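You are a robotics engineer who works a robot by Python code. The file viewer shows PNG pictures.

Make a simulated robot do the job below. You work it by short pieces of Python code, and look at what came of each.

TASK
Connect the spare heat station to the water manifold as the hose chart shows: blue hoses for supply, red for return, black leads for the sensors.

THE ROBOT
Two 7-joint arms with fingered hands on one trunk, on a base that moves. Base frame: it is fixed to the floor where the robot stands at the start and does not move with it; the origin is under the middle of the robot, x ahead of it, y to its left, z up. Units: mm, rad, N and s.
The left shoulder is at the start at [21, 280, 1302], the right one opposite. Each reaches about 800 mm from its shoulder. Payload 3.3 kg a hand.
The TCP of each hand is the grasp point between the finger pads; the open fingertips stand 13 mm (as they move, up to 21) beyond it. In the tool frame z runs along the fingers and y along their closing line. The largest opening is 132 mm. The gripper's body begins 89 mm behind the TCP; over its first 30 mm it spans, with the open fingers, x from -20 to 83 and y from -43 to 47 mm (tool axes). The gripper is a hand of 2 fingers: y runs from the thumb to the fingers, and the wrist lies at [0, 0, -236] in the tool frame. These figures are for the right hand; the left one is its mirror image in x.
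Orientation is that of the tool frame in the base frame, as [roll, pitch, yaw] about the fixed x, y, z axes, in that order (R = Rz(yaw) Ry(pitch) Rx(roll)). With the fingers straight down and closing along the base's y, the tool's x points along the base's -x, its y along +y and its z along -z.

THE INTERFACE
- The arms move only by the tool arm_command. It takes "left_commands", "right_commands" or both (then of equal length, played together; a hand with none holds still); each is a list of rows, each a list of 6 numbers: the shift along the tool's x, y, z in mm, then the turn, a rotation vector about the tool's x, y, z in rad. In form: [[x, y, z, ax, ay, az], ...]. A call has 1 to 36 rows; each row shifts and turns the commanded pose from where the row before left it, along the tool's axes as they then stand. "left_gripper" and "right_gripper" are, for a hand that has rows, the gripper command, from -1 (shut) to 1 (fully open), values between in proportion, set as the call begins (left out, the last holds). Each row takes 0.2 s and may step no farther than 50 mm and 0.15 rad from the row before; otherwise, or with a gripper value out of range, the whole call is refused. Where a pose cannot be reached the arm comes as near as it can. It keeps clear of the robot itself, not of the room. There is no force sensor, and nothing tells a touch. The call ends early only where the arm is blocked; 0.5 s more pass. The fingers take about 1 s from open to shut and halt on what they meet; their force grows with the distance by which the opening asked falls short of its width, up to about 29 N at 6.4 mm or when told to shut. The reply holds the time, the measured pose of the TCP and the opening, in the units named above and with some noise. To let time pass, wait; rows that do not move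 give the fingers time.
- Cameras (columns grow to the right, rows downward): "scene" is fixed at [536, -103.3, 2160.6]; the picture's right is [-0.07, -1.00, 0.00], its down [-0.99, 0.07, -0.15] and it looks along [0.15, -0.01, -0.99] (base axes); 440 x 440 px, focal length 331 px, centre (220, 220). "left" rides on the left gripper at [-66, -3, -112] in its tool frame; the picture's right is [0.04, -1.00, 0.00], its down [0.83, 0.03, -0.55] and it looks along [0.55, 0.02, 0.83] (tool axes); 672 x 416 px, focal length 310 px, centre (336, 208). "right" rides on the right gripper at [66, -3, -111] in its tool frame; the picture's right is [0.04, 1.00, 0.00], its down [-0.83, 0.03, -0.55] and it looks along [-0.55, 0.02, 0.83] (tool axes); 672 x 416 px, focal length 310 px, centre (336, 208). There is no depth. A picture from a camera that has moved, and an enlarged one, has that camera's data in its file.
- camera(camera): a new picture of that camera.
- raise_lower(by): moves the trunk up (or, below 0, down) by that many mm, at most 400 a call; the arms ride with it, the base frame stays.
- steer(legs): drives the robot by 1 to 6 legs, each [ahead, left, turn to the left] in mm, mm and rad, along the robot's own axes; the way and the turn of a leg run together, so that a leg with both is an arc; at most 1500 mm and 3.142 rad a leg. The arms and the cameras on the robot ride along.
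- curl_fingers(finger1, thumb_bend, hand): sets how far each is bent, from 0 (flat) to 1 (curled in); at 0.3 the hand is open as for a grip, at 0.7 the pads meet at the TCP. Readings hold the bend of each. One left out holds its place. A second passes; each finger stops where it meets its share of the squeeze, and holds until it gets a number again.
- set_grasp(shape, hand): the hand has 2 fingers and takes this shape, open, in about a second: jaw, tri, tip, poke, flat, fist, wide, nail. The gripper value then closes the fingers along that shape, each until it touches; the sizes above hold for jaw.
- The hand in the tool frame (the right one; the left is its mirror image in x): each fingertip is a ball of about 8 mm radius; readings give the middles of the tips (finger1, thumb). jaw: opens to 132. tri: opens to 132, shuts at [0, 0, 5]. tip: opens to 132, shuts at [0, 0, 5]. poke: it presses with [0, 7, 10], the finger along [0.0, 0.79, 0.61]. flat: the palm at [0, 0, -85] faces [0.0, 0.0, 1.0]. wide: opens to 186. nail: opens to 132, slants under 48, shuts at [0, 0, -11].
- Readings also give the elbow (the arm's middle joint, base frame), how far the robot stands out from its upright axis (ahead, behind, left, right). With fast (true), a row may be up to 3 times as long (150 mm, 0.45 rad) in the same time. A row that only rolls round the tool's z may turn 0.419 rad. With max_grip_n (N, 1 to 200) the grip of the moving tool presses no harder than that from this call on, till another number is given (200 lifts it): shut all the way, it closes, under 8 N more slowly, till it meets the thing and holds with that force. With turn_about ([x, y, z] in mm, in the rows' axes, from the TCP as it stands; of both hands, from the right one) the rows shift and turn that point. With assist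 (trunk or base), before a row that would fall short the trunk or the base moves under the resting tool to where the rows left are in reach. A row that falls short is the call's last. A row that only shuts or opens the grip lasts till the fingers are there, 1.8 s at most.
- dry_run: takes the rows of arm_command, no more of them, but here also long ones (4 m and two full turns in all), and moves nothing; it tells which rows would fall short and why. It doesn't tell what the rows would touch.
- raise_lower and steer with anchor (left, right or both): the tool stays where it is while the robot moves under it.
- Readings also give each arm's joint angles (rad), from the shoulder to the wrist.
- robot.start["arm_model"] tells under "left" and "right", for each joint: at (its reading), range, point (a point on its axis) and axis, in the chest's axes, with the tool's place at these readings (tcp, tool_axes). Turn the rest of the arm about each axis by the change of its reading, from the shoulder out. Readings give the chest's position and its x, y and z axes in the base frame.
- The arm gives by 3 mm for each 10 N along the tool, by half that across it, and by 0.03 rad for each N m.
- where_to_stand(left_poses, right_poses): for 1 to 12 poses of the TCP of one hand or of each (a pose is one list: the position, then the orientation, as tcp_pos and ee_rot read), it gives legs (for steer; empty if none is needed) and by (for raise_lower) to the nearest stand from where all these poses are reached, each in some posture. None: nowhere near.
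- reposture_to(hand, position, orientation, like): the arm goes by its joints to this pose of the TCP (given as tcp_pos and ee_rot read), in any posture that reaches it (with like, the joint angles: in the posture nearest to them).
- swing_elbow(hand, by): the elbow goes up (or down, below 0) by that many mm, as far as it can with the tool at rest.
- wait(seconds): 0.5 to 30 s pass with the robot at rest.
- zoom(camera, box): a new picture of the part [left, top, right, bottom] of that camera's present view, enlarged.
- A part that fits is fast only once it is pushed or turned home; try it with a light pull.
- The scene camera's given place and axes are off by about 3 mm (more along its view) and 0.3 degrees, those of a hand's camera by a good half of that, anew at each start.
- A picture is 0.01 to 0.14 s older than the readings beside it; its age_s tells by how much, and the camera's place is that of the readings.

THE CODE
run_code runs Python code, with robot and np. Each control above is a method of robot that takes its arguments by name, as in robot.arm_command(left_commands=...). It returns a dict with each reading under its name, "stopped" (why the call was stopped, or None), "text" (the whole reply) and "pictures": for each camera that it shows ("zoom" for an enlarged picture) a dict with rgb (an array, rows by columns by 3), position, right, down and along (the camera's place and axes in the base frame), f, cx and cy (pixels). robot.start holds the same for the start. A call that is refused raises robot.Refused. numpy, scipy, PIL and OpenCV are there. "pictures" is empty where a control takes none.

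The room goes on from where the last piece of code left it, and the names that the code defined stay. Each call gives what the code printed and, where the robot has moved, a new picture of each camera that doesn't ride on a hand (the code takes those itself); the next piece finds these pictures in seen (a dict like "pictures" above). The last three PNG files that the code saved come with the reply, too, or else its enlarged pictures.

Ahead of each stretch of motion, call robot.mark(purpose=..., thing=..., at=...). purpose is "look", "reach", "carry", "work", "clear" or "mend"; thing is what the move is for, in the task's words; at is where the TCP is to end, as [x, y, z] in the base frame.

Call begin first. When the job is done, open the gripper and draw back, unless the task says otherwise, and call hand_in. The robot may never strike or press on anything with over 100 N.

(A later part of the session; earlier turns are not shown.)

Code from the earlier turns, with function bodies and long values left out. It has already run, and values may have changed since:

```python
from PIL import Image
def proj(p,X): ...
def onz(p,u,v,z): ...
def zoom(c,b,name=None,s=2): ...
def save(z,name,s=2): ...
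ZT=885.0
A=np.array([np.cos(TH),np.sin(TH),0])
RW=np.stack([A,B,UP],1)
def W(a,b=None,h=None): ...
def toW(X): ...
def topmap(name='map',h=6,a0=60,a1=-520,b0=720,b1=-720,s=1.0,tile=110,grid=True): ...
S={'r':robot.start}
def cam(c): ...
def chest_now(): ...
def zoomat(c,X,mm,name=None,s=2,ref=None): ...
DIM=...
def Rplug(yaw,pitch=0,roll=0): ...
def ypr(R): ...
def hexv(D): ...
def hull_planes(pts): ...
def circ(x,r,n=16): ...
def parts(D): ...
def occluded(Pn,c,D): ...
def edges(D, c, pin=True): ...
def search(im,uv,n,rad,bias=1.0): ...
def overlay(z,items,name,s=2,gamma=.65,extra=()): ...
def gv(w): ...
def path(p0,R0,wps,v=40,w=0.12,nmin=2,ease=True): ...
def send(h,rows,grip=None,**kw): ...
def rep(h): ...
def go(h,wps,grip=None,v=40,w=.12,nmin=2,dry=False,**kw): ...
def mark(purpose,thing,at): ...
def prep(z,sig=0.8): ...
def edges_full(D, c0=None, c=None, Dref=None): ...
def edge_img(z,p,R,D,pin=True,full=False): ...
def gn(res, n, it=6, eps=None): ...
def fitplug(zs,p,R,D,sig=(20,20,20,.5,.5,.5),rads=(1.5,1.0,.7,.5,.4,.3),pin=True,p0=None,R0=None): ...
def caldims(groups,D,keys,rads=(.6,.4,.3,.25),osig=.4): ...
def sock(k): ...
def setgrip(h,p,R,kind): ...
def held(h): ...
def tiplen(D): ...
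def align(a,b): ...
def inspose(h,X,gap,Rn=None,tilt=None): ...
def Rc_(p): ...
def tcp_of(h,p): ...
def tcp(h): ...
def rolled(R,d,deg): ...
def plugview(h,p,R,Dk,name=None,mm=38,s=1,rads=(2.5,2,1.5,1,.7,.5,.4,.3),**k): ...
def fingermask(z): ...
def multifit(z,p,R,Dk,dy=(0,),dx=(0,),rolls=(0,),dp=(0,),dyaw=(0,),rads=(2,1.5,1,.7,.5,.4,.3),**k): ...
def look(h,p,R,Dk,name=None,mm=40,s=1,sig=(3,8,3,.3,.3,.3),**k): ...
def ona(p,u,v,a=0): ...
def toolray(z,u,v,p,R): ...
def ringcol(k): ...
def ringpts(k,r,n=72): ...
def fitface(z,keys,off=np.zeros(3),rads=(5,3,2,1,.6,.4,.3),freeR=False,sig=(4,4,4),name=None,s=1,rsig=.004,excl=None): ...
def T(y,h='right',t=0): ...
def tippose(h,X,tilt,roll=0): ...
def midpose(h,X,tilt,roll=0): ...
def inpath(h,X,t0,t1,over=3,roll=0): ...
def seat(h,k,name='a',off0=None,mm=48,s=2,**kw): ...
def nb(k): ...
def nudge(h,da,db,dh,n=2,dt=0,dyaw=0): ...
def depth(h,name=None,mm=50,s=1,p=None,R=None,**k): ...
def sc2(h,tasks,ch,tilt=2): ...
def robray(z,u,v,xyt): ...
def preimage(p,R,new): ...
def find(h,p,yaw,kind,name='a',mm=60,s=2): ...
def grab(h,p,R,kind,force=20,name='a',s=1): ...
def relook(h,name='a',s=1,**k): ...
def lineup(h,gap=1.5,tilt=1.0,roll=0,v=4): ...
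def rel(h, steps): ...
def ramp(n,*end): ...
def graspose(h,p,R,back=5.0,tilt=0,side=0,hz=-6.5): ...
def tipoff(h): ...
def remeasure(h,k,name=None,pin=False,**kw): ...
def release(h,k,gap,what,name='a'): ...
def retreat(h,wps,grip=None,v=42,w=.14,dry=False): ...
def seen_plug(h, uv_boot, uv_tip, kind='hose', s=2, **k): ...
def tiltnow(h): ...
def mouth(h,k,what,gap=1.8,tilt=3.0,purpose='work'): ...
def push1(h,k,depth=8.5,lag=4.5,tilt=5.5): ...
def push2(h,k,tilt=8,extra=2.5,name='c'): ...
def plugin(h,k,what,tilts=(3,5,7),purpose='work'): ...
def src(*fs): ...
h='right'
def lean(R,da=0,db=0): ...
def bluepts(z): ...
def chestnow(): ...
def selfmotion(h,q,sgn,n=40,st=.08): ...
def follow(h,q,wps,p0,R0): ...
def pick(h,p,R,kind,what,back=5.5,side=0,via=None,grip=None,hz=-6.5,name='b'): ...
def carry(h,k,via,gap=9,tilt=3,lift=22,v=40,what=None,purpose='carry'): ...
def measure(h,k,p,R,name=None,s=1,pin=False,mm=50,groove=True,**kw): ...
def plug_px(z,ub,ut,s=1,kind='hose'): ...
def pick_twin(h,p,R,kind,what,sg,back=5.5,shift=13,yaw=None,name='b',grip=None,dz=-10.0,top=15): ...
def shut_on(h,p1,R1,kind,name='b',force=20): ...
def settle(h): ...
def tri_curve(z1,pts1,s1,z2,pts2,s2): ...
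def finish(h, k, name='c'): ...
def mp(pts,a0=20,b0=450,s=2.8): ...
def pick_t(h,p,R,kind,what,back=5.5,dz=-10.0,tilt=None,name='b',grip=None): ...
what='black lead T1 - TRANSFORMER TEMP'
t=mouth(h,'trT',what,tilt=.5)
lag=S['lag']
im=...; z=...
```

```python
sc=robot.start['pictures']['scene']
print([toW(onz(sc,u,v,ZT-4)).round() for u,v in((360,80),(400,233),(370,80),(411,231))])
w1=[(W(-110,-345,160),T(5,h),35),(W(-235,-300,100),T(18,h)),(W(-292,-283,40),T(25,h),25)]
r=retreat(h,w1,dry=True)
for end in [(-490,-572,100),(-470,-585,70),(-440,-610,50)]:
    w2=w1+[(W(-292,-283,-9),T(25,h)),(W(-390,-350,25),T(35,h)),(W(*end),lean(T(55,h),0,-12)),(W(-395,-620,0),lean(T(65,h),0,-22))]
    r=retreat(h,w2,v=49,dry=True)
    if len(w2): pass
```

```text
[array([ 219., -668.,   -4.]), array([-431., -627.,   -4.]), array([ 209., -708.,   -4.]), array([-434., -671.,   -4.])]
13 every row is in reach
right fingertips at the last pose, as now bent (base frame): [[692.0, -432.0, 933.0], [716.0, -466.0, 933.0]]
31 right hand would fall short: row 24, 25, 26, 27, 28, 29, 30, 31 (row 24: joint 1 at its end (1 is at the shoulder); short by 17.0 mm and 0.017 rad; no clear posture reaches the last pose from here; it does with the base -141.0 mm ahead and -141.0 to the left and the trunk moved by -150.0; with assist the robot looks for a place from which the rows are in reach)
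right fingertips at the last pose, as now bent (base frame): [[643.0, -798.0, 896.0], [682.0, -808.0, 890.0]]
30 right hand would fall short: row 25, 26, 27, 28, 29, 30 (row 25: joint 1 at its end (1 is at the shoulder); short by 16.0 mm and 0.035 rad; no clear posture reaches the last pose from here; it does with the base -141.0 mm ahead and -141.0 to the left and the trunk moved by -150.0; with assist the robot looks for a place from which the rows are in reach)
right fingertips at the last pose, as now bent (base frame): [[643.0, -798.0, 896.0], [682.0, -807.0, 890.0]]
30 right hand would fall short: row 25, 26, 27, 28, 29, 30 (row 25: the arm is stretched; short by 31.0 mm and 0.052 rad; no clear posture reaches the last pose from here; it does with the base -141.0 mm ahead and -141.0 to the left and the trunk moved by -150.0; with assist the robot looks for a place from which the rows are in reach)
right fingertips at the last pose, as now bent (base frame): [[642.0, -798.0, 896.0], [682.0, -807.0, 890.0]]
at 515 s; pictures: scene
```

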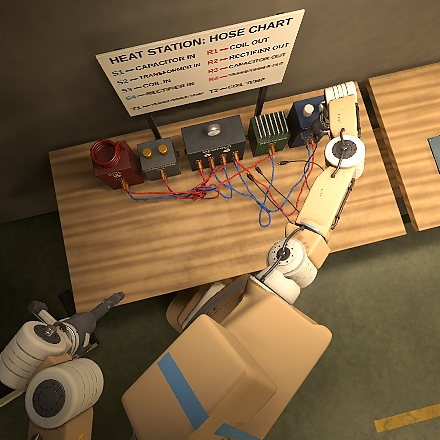

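```python
for end,dn in [((-430,-540,220),(-400,-560,0)),((-420,-520,240),(-390,-550,0))]:
    w2=[(W(-200,-310,110),T(18,h)),(W(-292,-283,-9),T(25,h)),(W(-385,-355,60),T(35,h)),(W(*end),lean(T(55,h),0,10)),(W(*dn),lean(T(60,h),0,14))]
    r=go(h,w2,v=49,w=.145,dry=True)
```

```text
30 right hand would fall short: row 21, 22 (row 21: joint 1, 5 at its end (1 is at the shoulder); short by 12.0 mm and 0.017 rad; another posture of the arm reaches the last pose; with assist the robot looks for a place from which the rows are in reach)
right fingertips at the last pose, as now bent (base frame): [[627.0, -731.0, 890.0], [665.0, -745.0, 896.0]]
32 right hand would fall short: row 22, 23 (row 22: joint 3, 5 at its end (1 is at the shoulder); short by 24.0 mm and 0.035 rad; another posture of the arm reaches the last pose; with assist the robot looks for a place from which the rows are in reach)
right fingertips at the last pose, as now bent (base frame): [[634.0, -719.0, 890.0], [672.0, -733.0, 896.0]]
at 515 s; pictures: scene
```

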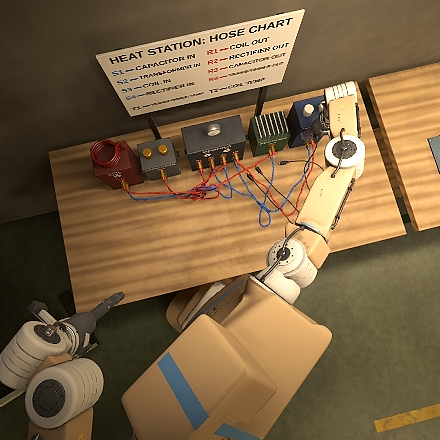

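```python
for end,dn,tl in [((-430,-540,200),(-400,-560,0),-25),((-440,-540,160),(-400,-565,0),-20),((-420,-560,170),(-400,-570,0),-30)]:
    w2=[(W(-200,-310,110),T(18,h)),(W(-292,-283,-9),T(25,h)),(W(-385,-355,60),T(35,h,tl/2)),(W(*end),T(60,h,tl)),(W(*dn),T(65,h,-15))]
    r=go(h,w2,v=49,w=.145,dry=True)
what='black lead T2 - COIL TEMP'
mark('reach',what,W(-292,-283,-9))
r=retreat(h,w1)
save(cam(h),'a',2);_=topmap('m',0,60,-450,180,-660,1.45)
```

```text
28 every row is in reach
right fingertips at the last pose, as now bent (base frame): [[627.0, -732.0, 893.0], [667.0, -743.0, 894.0]]
24 every row is in reach
right fingertips at the last pose, as now bent (base frame): [[628.0, -737.0, 893.0], [668.0, -748.0, 893.0]]
25 every row is in reach
right fingertips at the last pose, as now bent (base frame): [[629.0, -742.0, 892.0], [668.0, -752.0, 893.0]]
rows 13 err [ 1.18  0.18 -2.65] [-0.33 -0.12  0.12]
right tcpW [-290.82 -282.82   37.35] w 23.8 q [ 0.93  1.85 -2.37  2.02 -0.15 -0.28  0.07] t 518.8
at 519 s; pictures: scene, a.png, m.png
```

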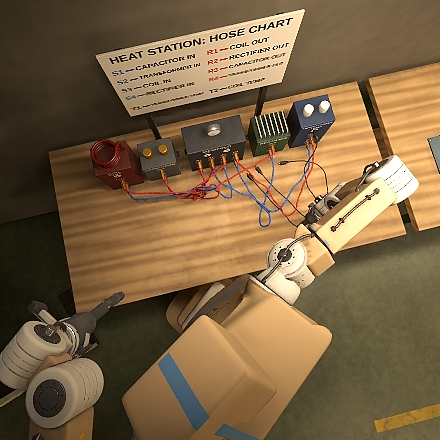

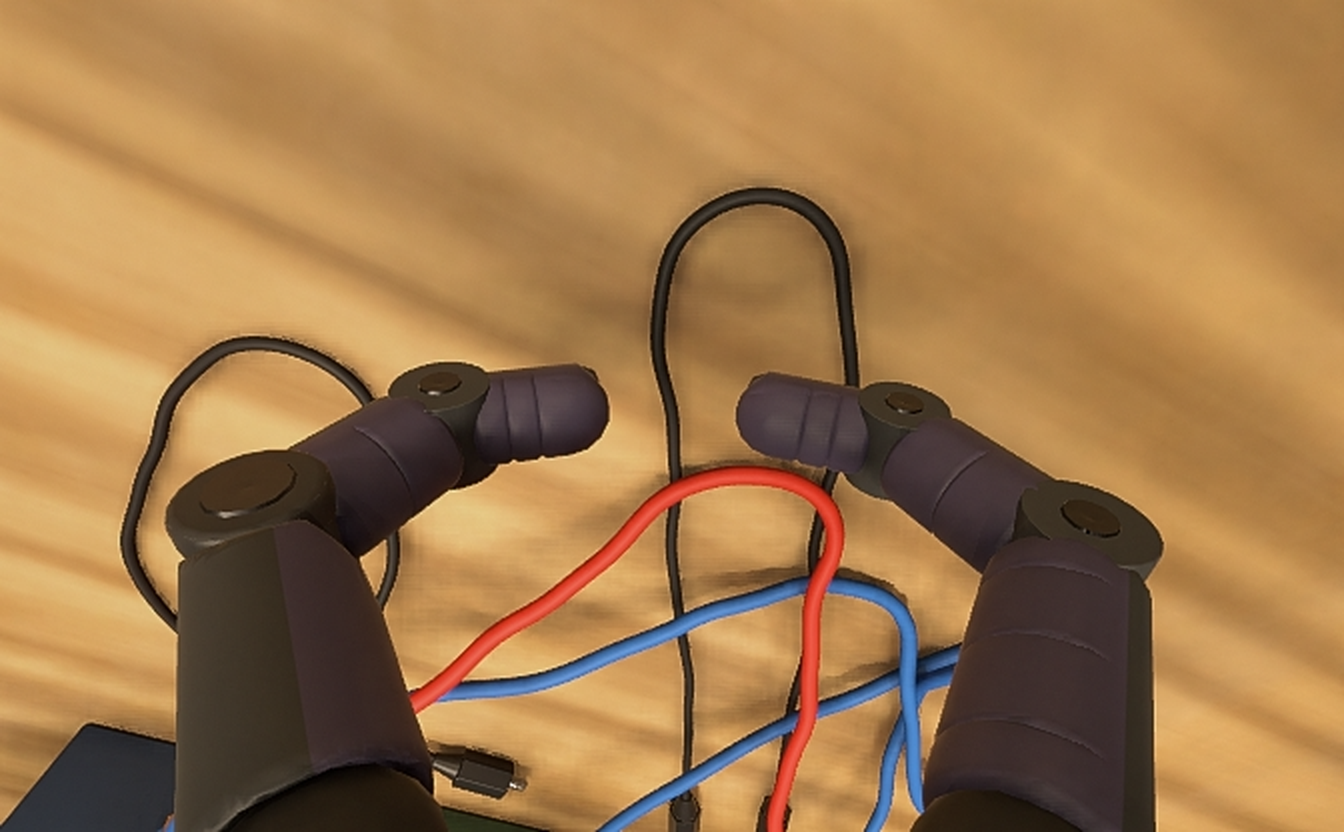

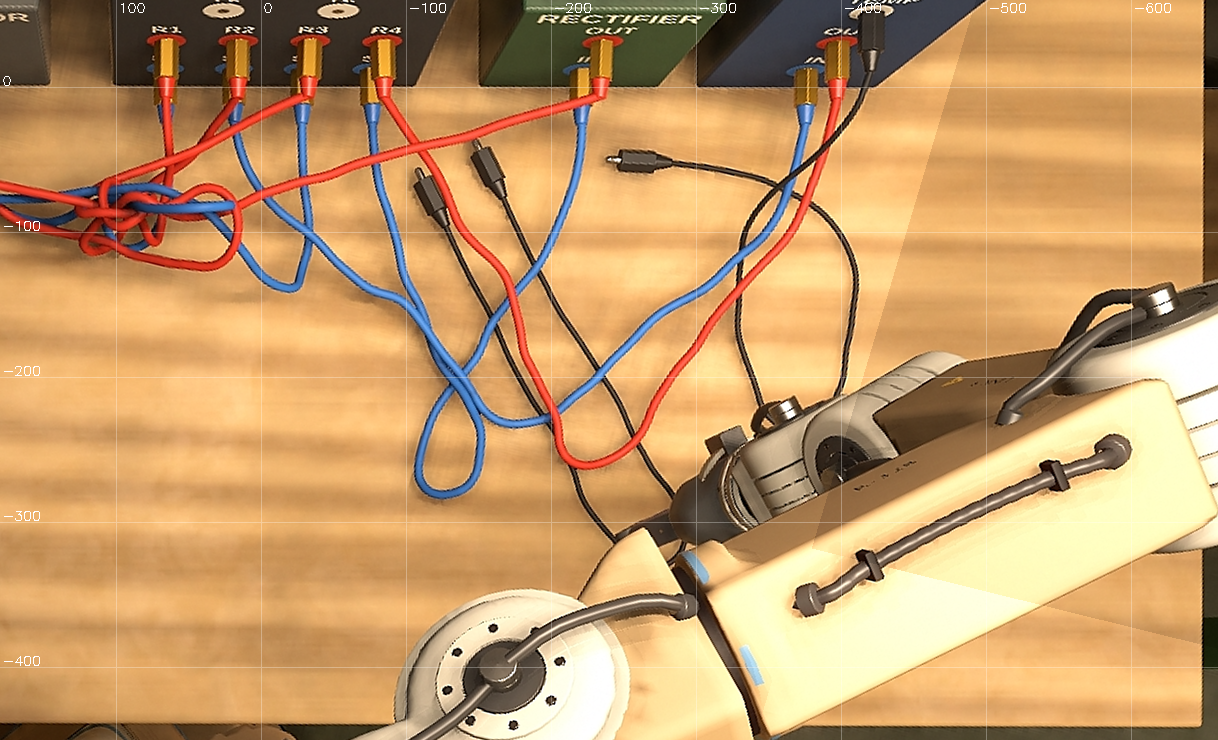

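```python
z=cam(h)
pts=[(684,795),(689,700),(675,600),(673,500),(670,410),(657,340),(665,260),(700,215),(760,195),(815,212),(840,260),(850,370),(830,480),(815,560),(795,700),(775,795)]
P_=np.array([toW(onz(z,u/2,v/2,ZT-2.5)) for u,v in pts]);s_=np.r_[0,np.cumsum(np.linalg.norm(np.diff(P_,axis=0),axis=1))]
for a_,b_,c_ in zip(pts,P_,s_): print(a_,b_.round(1),round(c_),round(s_[-1]-c_))
zz=zoom(h,[270,70,480,200],'a',2)
```

```text
(684, 795) [ -62.9 -158.5   -2.5] 0 602
(689, 700) [-135.4 -194.6   -2.5] 81 521
(675, 600) [-188.5 -229.    -2.5] 144 458
(673, 500) [-231.  -251.9   -2.5] 192 409
(670, 410) [-261.3 -268.6   -2.5] 227 375
(657, 340) [-279.8 -282.2   -2.5] 250 352
(665, 260) [-300.7 -290.4   -2.5] 272 329
(700, 215) [-314.5 -288.    -2.5] 287 315
(760, 195) [-325.2 -277.6   -2.5] 301 300
(815, 212) [-327.9 -263.8   -2.5] 315 286
(840, 260) [-321.  -251.4   -2.5] 330 272
(850, 370) [-296.4 -230.2   -2.5] 362 240
(830, 480) [-261.3 -212.    -2.5] 402 200
(815, 560) [-229.6 -195.8   -2.5] 437 164
(795, 700) [-156.4 -155.3   -2.5] 521 81
(775, 795) [ -84.2 -119.    -2.5] 602 0
at 519 s; pictures: a.png
```

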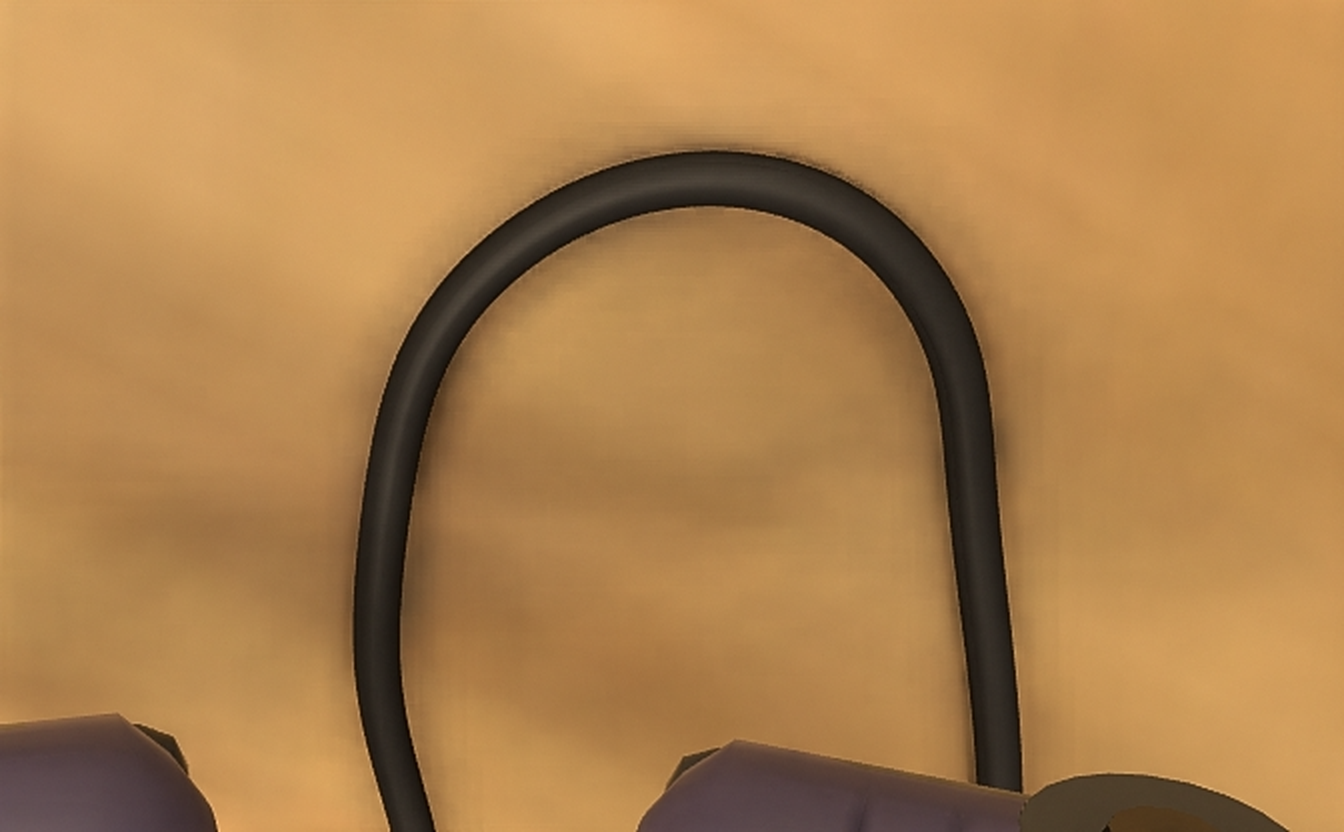

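```python
Rg=T(21,h);c=W(-290.5,-287.3,-9.3);pg=c-Rg@[0,-.5,0]
mark('reach',what,pg)
go(h,[(pg+[0,0,14],Rg,16),(pg,Rg,6)],grip=15)
z=zoomat(h,W(-290.5,-287.3,-2),50,'b',1)
pt,Rt=tcp(h);print(proj(z,pt+Rt@[0,-.5,-6]))
```

```text
rows 6 err [1.24 0.59 1.6 ] [ 0.11 -0.24 -0.05]
right tcpW [-289.44 -286.24   -7.7 ] w 14.9 q [ 0.81  1.59 -2.49  1.85  0.13 -0.26  0.25] t 520.5
[336.25 219.24]
at 520 s; pictures: scene, b.png
```

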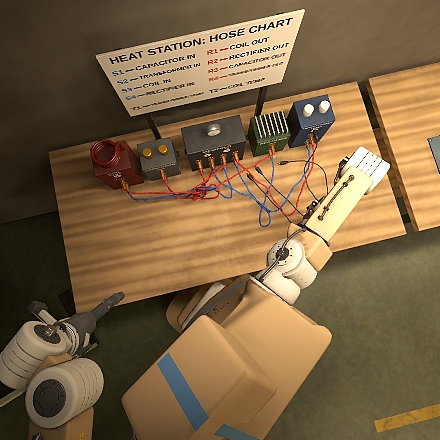

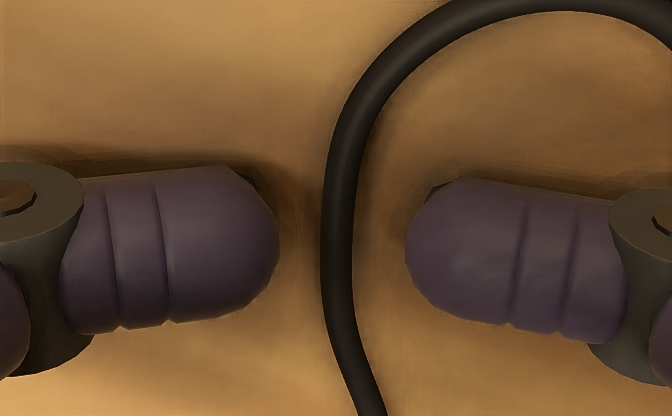

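```python
send(h,[[0,0,.4,0,0,0],[0,0,.4,0,0,0],[0]*6],grip=0,max_grip_n=15);rep(h)
z=zoomat(h,tcp(h)[0]+[0,0,5],50,'b',1)
if S['r']['right_grip_width']<6:
    mark('work',what,W(-400,-560,0))
    pt,Rt=tcp(h)
    go(h,[(pt+RW@[-4,-2,10],Rt,6),(pt+RW@[-26,-14,26],Rt,12)])
    save(cam(h),'a',2);z=zoomat(h,tcp(h)[0]+[0,0,5],50,'c',1)
```

```text
right tcpW [-292.31 -287.07   -7.84] w 0.3 q [ 0.81  1.6  -2.49  1.84  0.13 -0.26  0.25] t 521.6
rows 6 err [-0.59  1.03 -2.86] [0.   0.06 0.03]
right tcpW [-318.9  -300.03   15.29] w 0.3 q [ 0.56  1.67 -2.35  1.93  0.23 -0.27  0.17] t 523.6
at 524 s; pictures: scene, b.png, a.png, c.png
```

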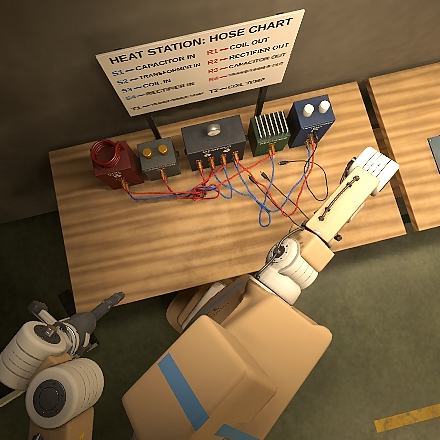

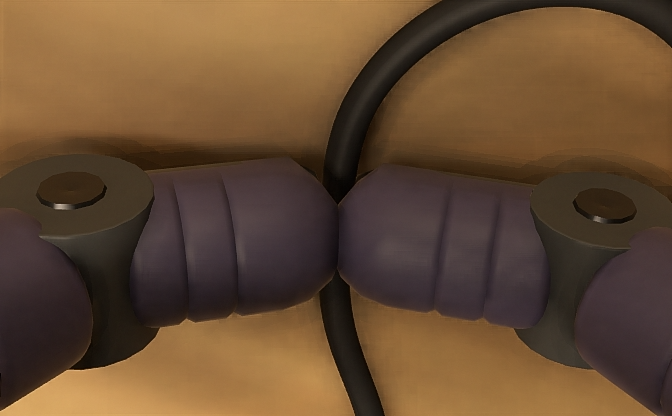

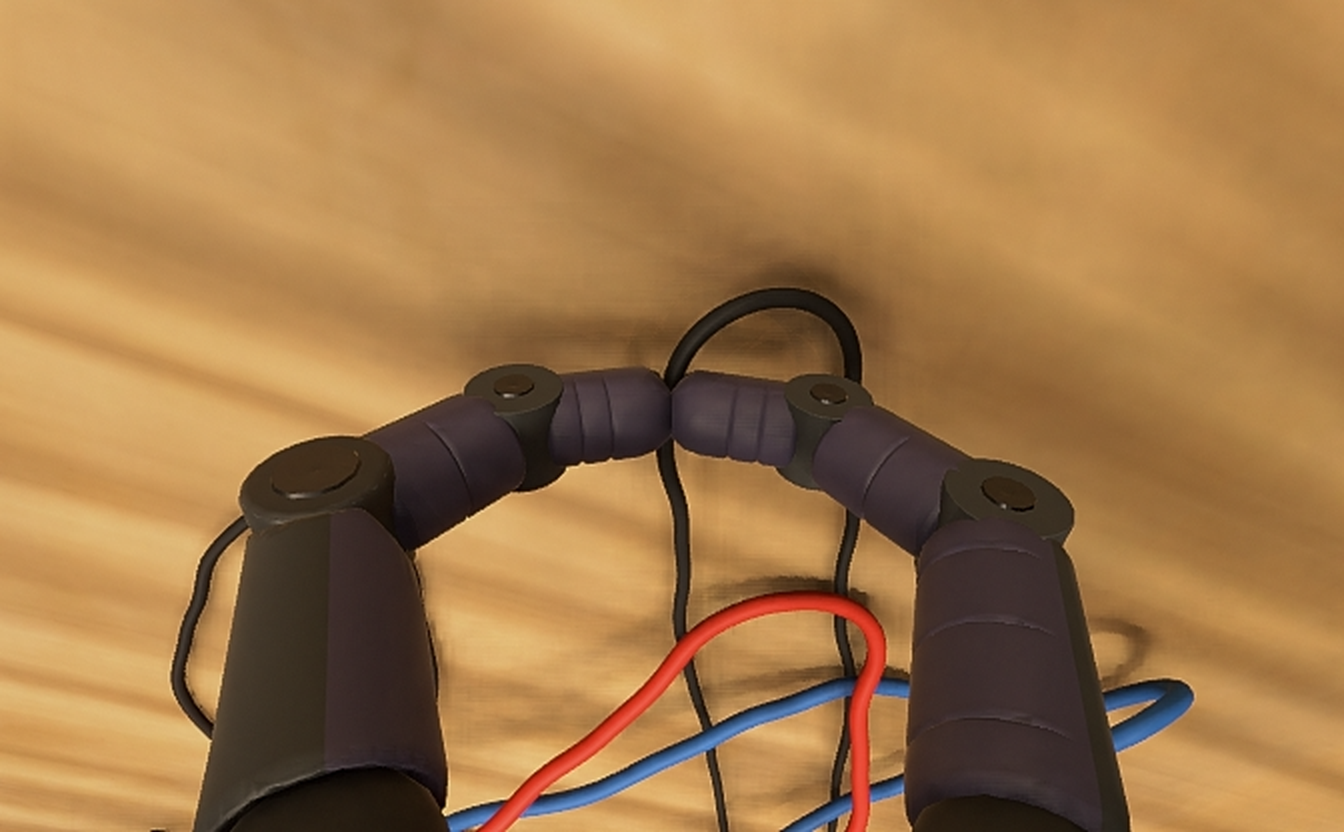

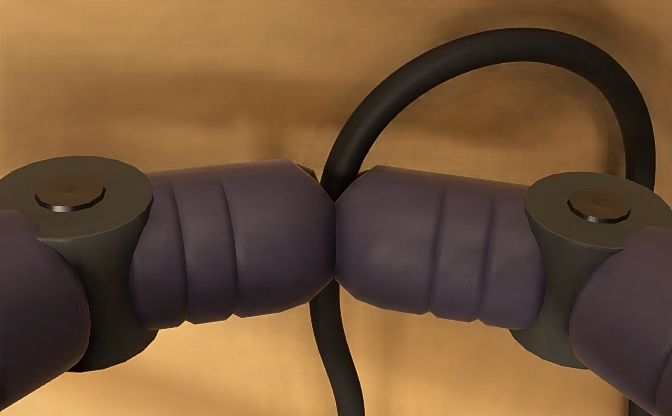

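```python
wps=[(W(-385,-340,30),T(27,h,-4)),(W(-440,-405,48),T(38,h,-9))]
r=go(h,wps,v=16,dry=True)
if 'every row' in r['text']:
    go(h,wps,v=16);save(cam(h),'a',2);_=topmap('m',0,60,-450,180,-660,1.45)
```

```text
12 every row is in reach
right fingertips at the last pose, as now bent (base frame): [[577.0, -590.0, 944.0], [587.0, -599.0, 944.0]]
rows 12 err [-0.63 -0.87 -0.85] [-0.18  0.21 -0.19]
right tcpW [-440.63 -405.87   47.15] w 0.3 q [-0.21  1.51 -2.19  1.78  0.69 -0.23 -0.13] t 526.5
at 527 s; pictures: scene, a.png, m.png
```

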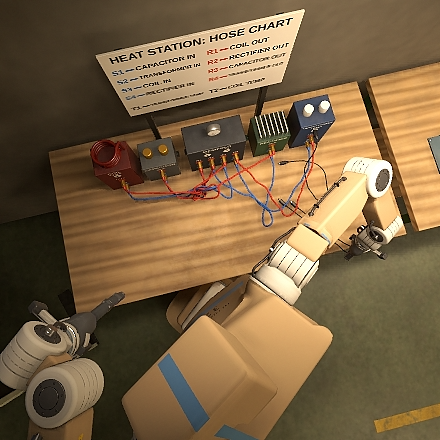

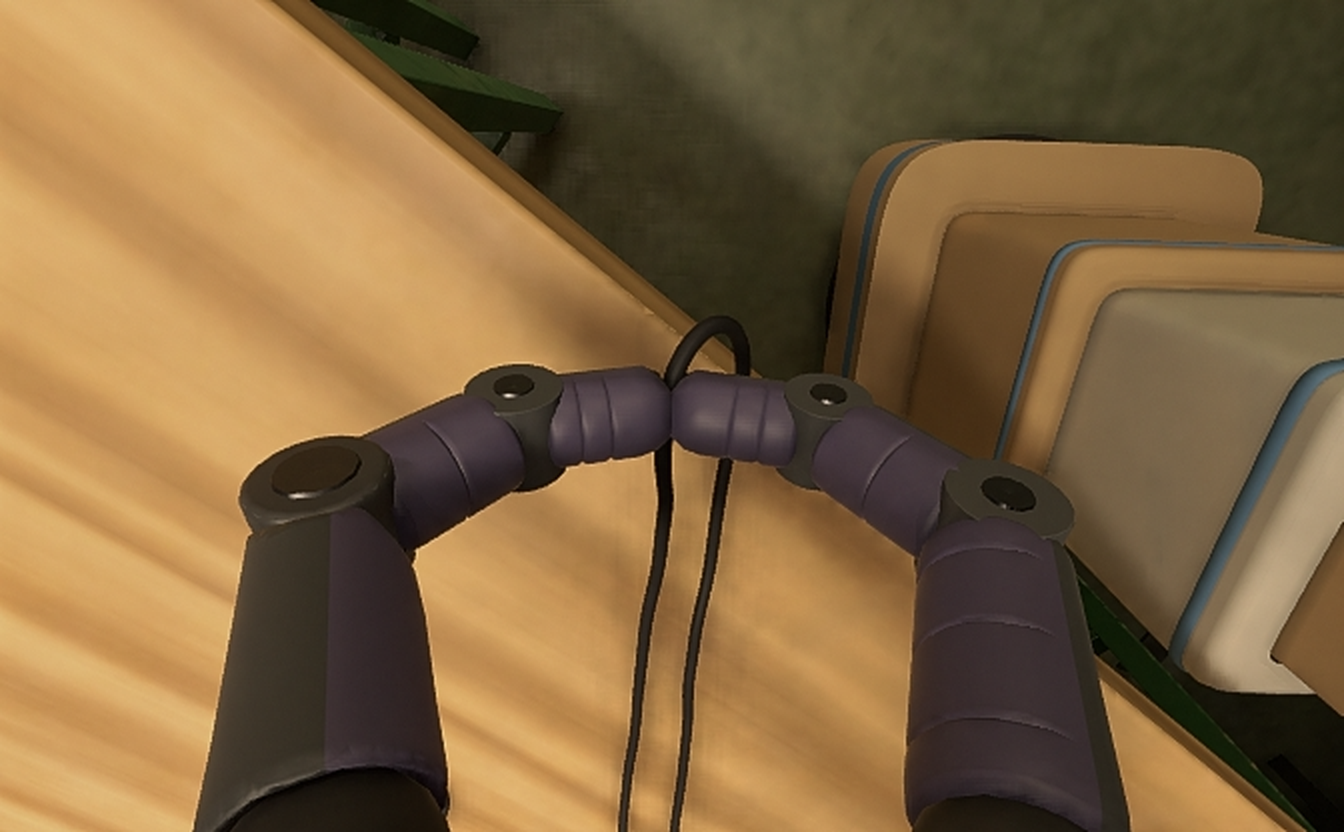

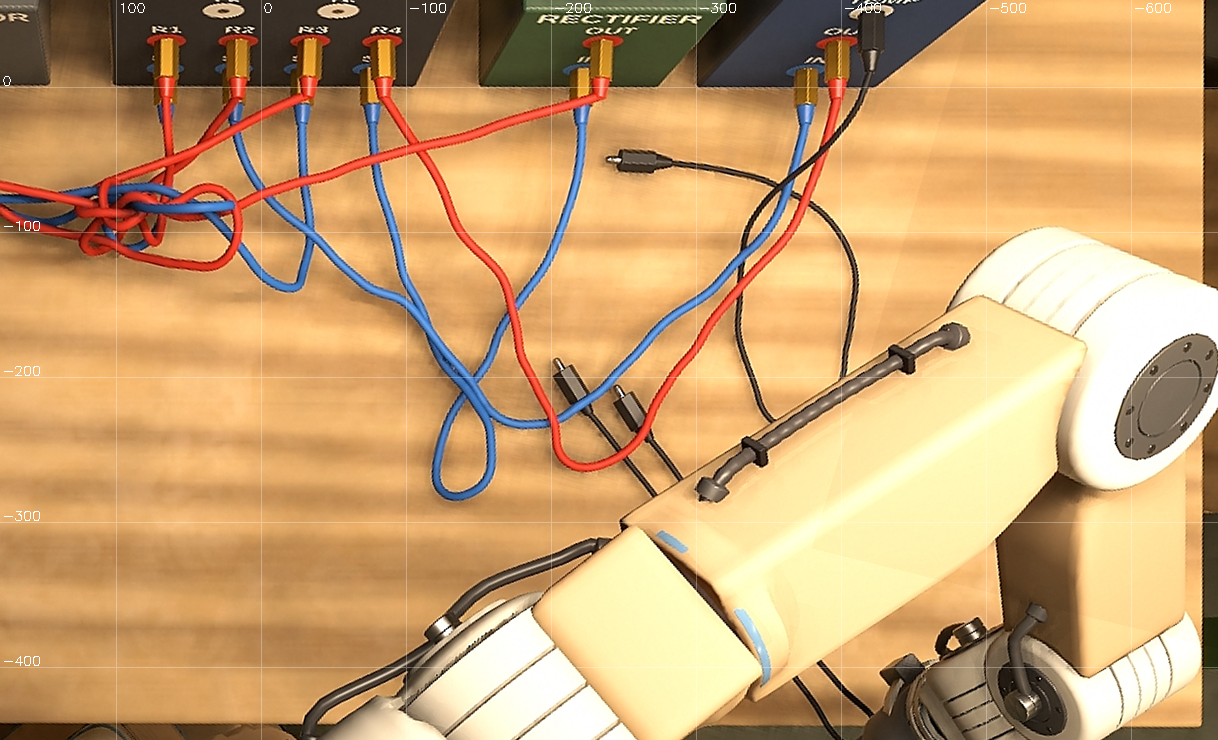

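```python
wps=[(W(-452,-480,70),T(46,h,-16)),(W(-440,-558,65),T(57,h,-24)),(W(-408,-590,4),T(64,h,-24),12)]
r=go(h,wps,v=15,dry=True)
if 'every row' in r['text']:
    go(h,wps,v=15);save(cam(h),'a',2);_=topmap('m',0,60,-450,180,-660,1.45)
```

```text
19 every row is in reach
right fingertips at the last pose, as now bent (base frame): [[640.0, -764.0, 899.0], [654.0, -768.0, 900.0]]
rows 19 err [1.72 0.2  1.45] [ 0.22 -0.06 -0.05]
right tcpW [-406.28 -589.8     5.45] w 0.3 q [-0.4   1.17 -2.18  0.83  0.52  0.05 -0.01] t 530.7
at 531 s; pictures: scene, a.png, m.png
```

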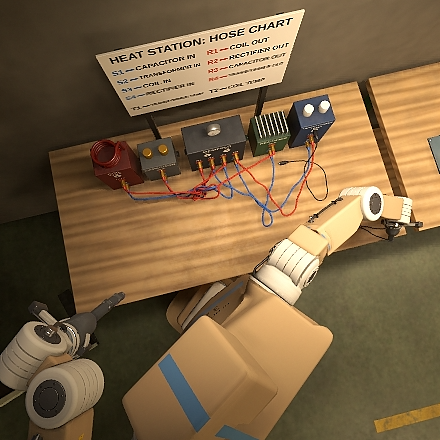

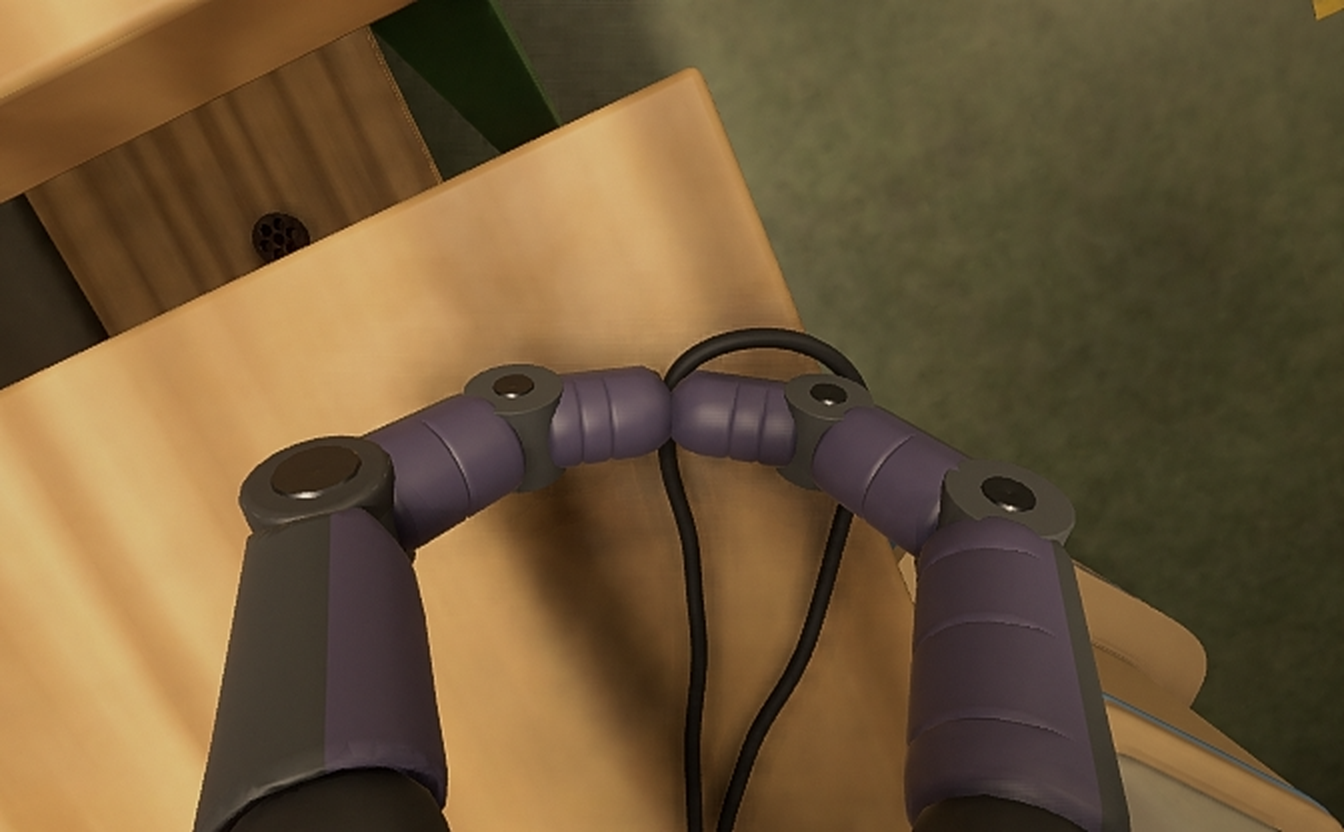

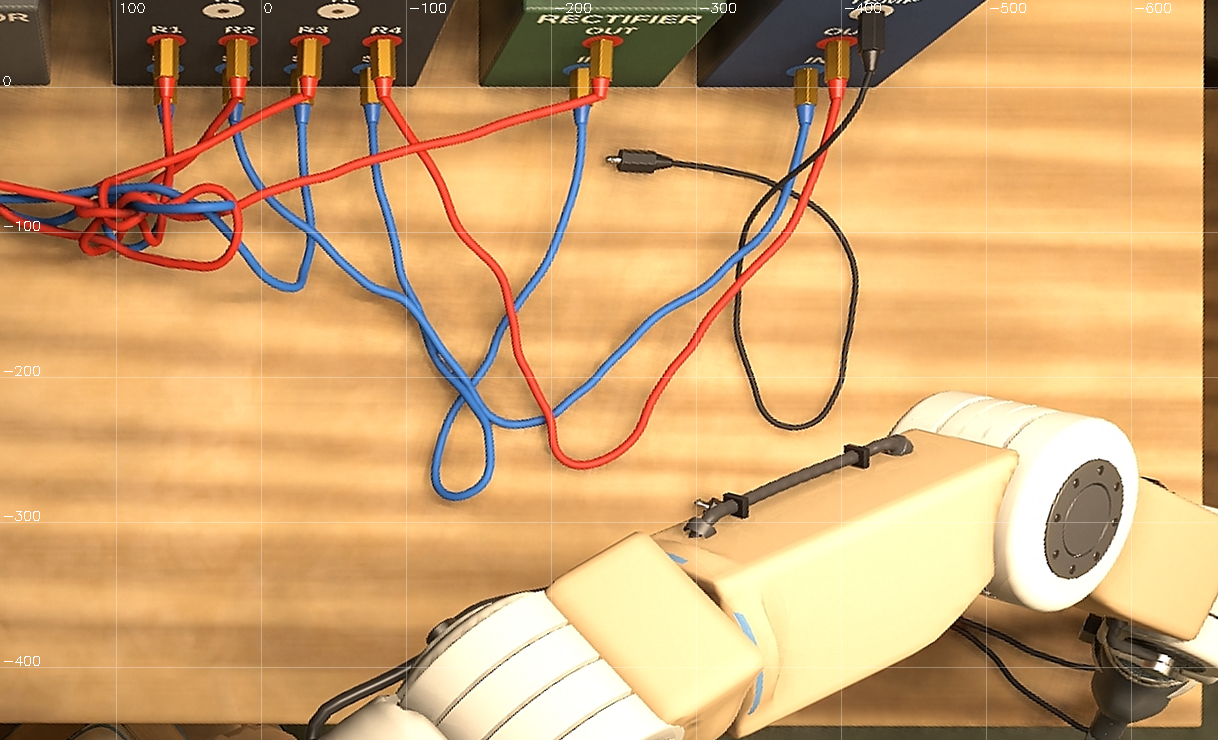

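```python
go(h,[(W(-378,-598,0),T(68,h,-22))],v=14)
pt,Rt=tcp(h);mark('clear',what,pt+[0,0,25])
send(h,[[0]*6],grip=26,max_grip_n=20)
wps=[(pt+RW@[3,8,26],Rt,14),(W(-340,-450,62),T(64,h,-8)),(W(-300,-328,42),T(60,h),25)]
r=go(h,wps,dry=True)
if 'every row' in r['text']:
    mark('reach',what,W(-300,-326,-7));go(h,wps);save(cam(h),'a',2);_=topmap('m',0,60,-450,180,-660,1.45)
```

```text
rows 4 err [-0.98  1.32 -1.16] [-0.13 -0.04  0.27]
right tcpW [-378.98 -596.68   -1.16] w 0.3 q [-0.46  1.12 -2.15  0.65  0.57  0.12  0.01] t 532.4
13 every row is in reach
right fingertips at the last pose, as now bent (base frame): [[686.0, -488.0, 939.0], [727.0, -503.0, 939.0]]
rows 13 err [ 3.42 -0.02  1.75] [ 0.05 -0.36 -0.04]
right tcpW [-296.58 -328.02   43.75] w 24.5 q [-0.13  1.75 -1.75  1.9   0.32 -0.14 -0.45] t 536.7
at 537 s; pictures: scene, a.png, m.png
```

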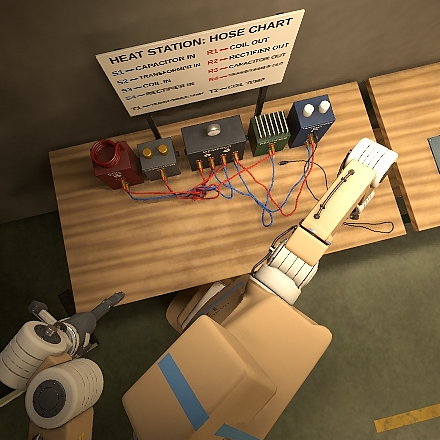

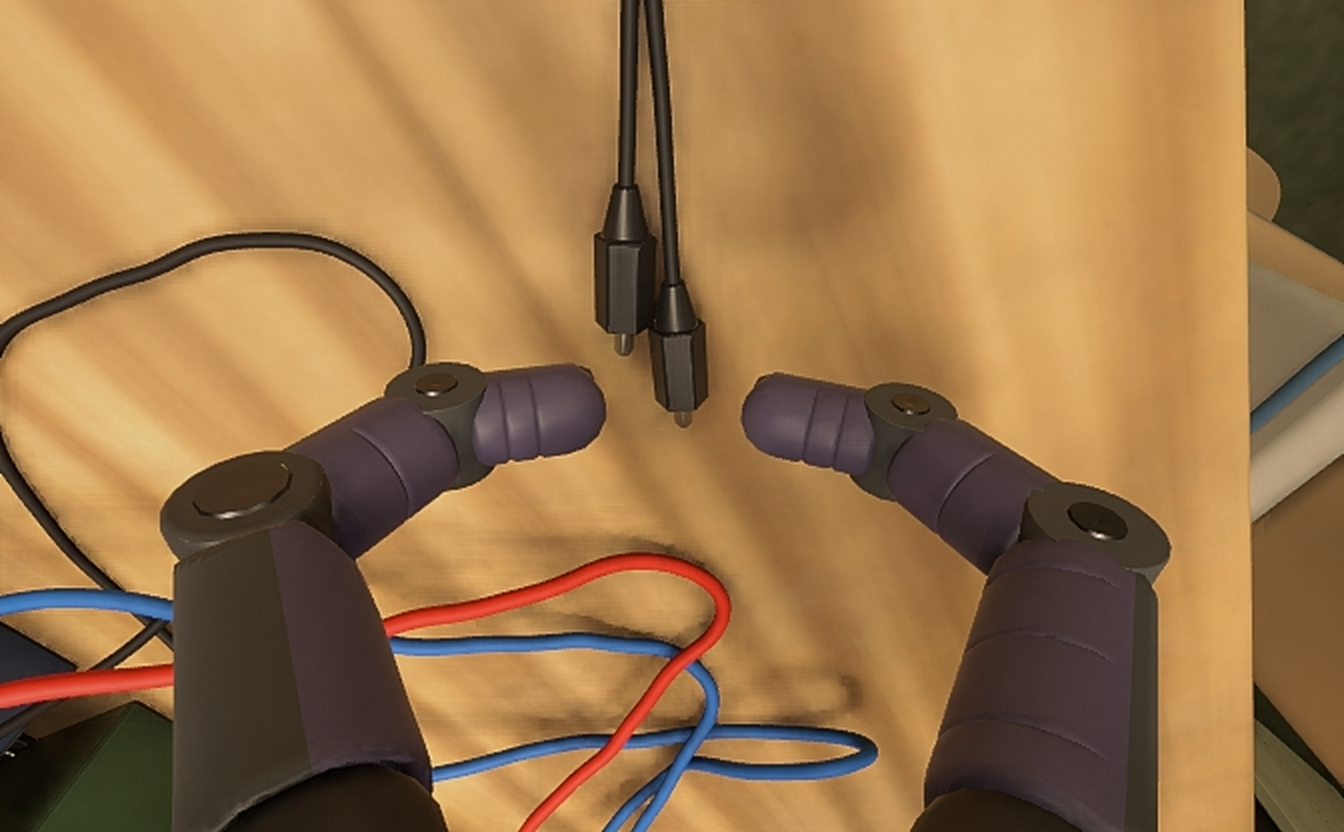

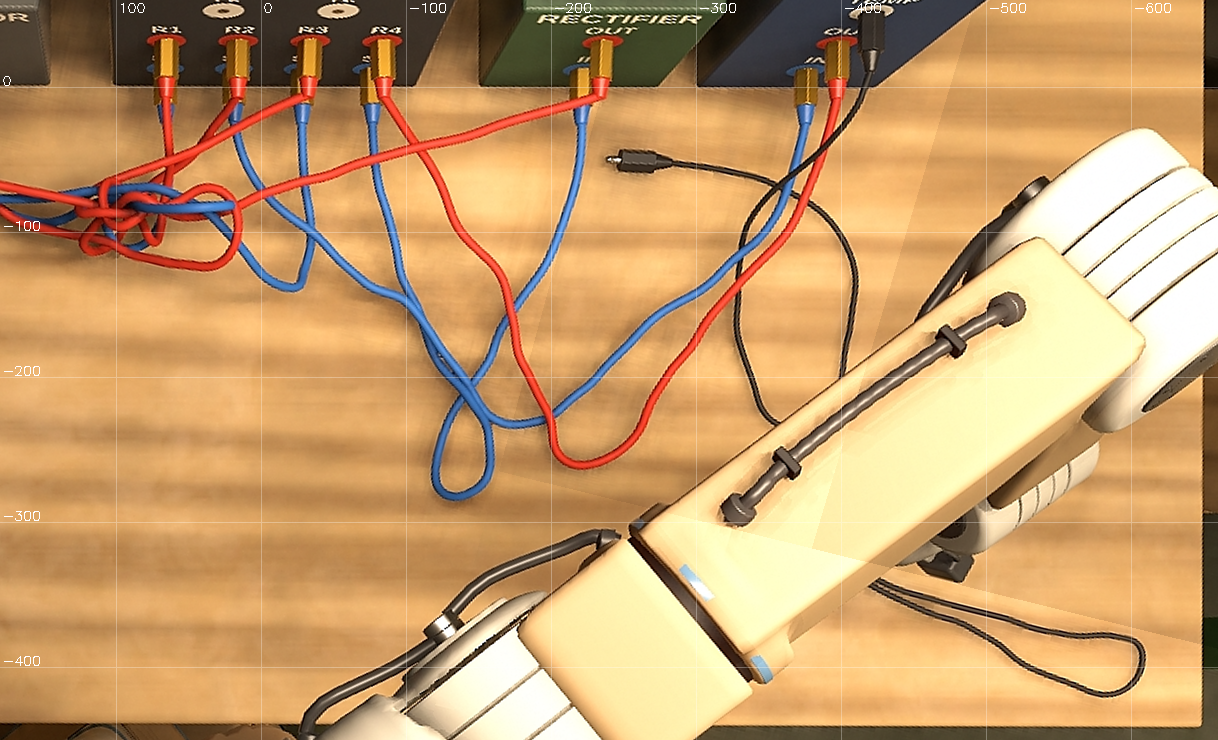

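```python
p2,R2_,q2=seen_plug(h,(625,188),(624,355),'lead',name=None)
p,R,q=seen_plug(h,(673,285),(684,427),'lead',name=None)
z=zoomat(h,(p+p2)/2,75);overlay(z,[(p,R,DIM['lead']),(p2,R2_,DIM['lead'])],'a')
Ry=Rplug(ypr(R)[0]);print('neighbour centre',Ry.T@(p2-p),'tip',Ry.T@(p2+R2_[:,0]*21.7-p))
```

```text
found [-288.36 -339.23    3.1 ] [59.05 -1.61  4.05] q 0.5
found [-289.67 -311.49    2.86] [66.27 -0.27  3.14] q 0.48
neighbour centre [-24.87 -12.36   0.24] tip [ -3.35 -15.09  -0.37]
at 537 s; pictures: a.png
```

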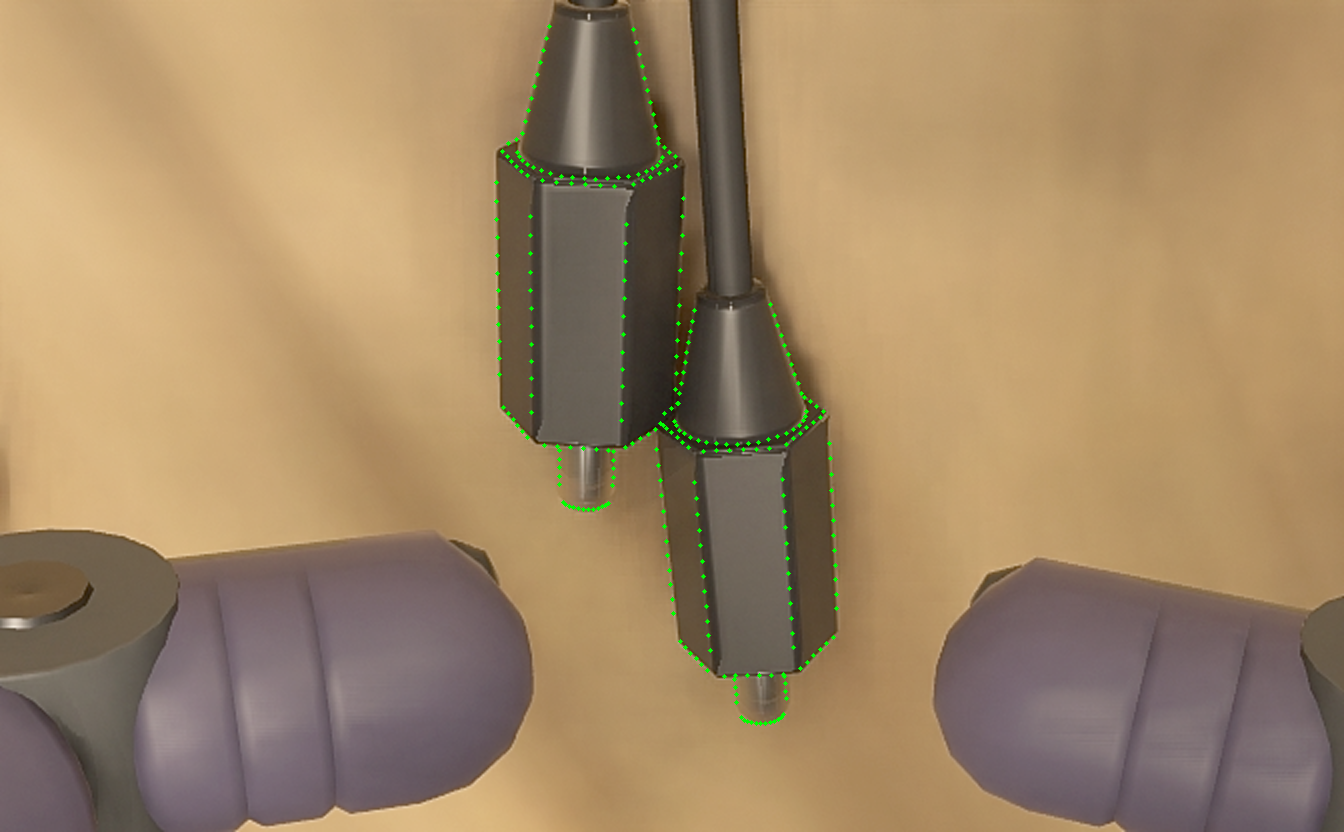

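```python
y0=ypr(R)[0];Rg=T(y0+1,h);Ry=Rplug(y0)
def g_(x,y,hh):
    c=p+Ry@[x,y,0];c[2]=ZT+hh;return c-Rg@[0,-.5,0]
mark('reach',what,g_(-4.5,5.5,-7.3))
go(h,[(g_(9,.5,14),Rg,18),(g_(8.5,1.5,-3),Rg,7),(g_(5,4,-6.8),Rg,4),(g_(-4.5,5.5,-7.3),Rg,4)],grip=23)
pt,Rt=tcp(h);l=Rt.T@(p-pt);l[1]=-3
p1,R1,q=look(h,pt+Rt@l,R,DIM['lead'],'b',s=2,mm=60,dy=(-2,0,2),dyaw=(-4,4,10));print(Rt.T@(p1-pt))
```

```text
rows 11 err [ 0.04 -0.68 -0.07] [-0.19  0.16 -0.14]
right tcpW [-296.94 -313.88   -7.37] w 23.5 q [-0.12  1.58 -1.68  1.78  0.23 -0.2  -0.55] t 539.9
plug [-292.17 -311.39    1.55] [66.82 -0.33  3.15] q 0.47 in tool [-4.11 -3.41 -8.94]
[-4.11 -3.41 -8.94]
at 540 s; pictures: scene, b.png
```

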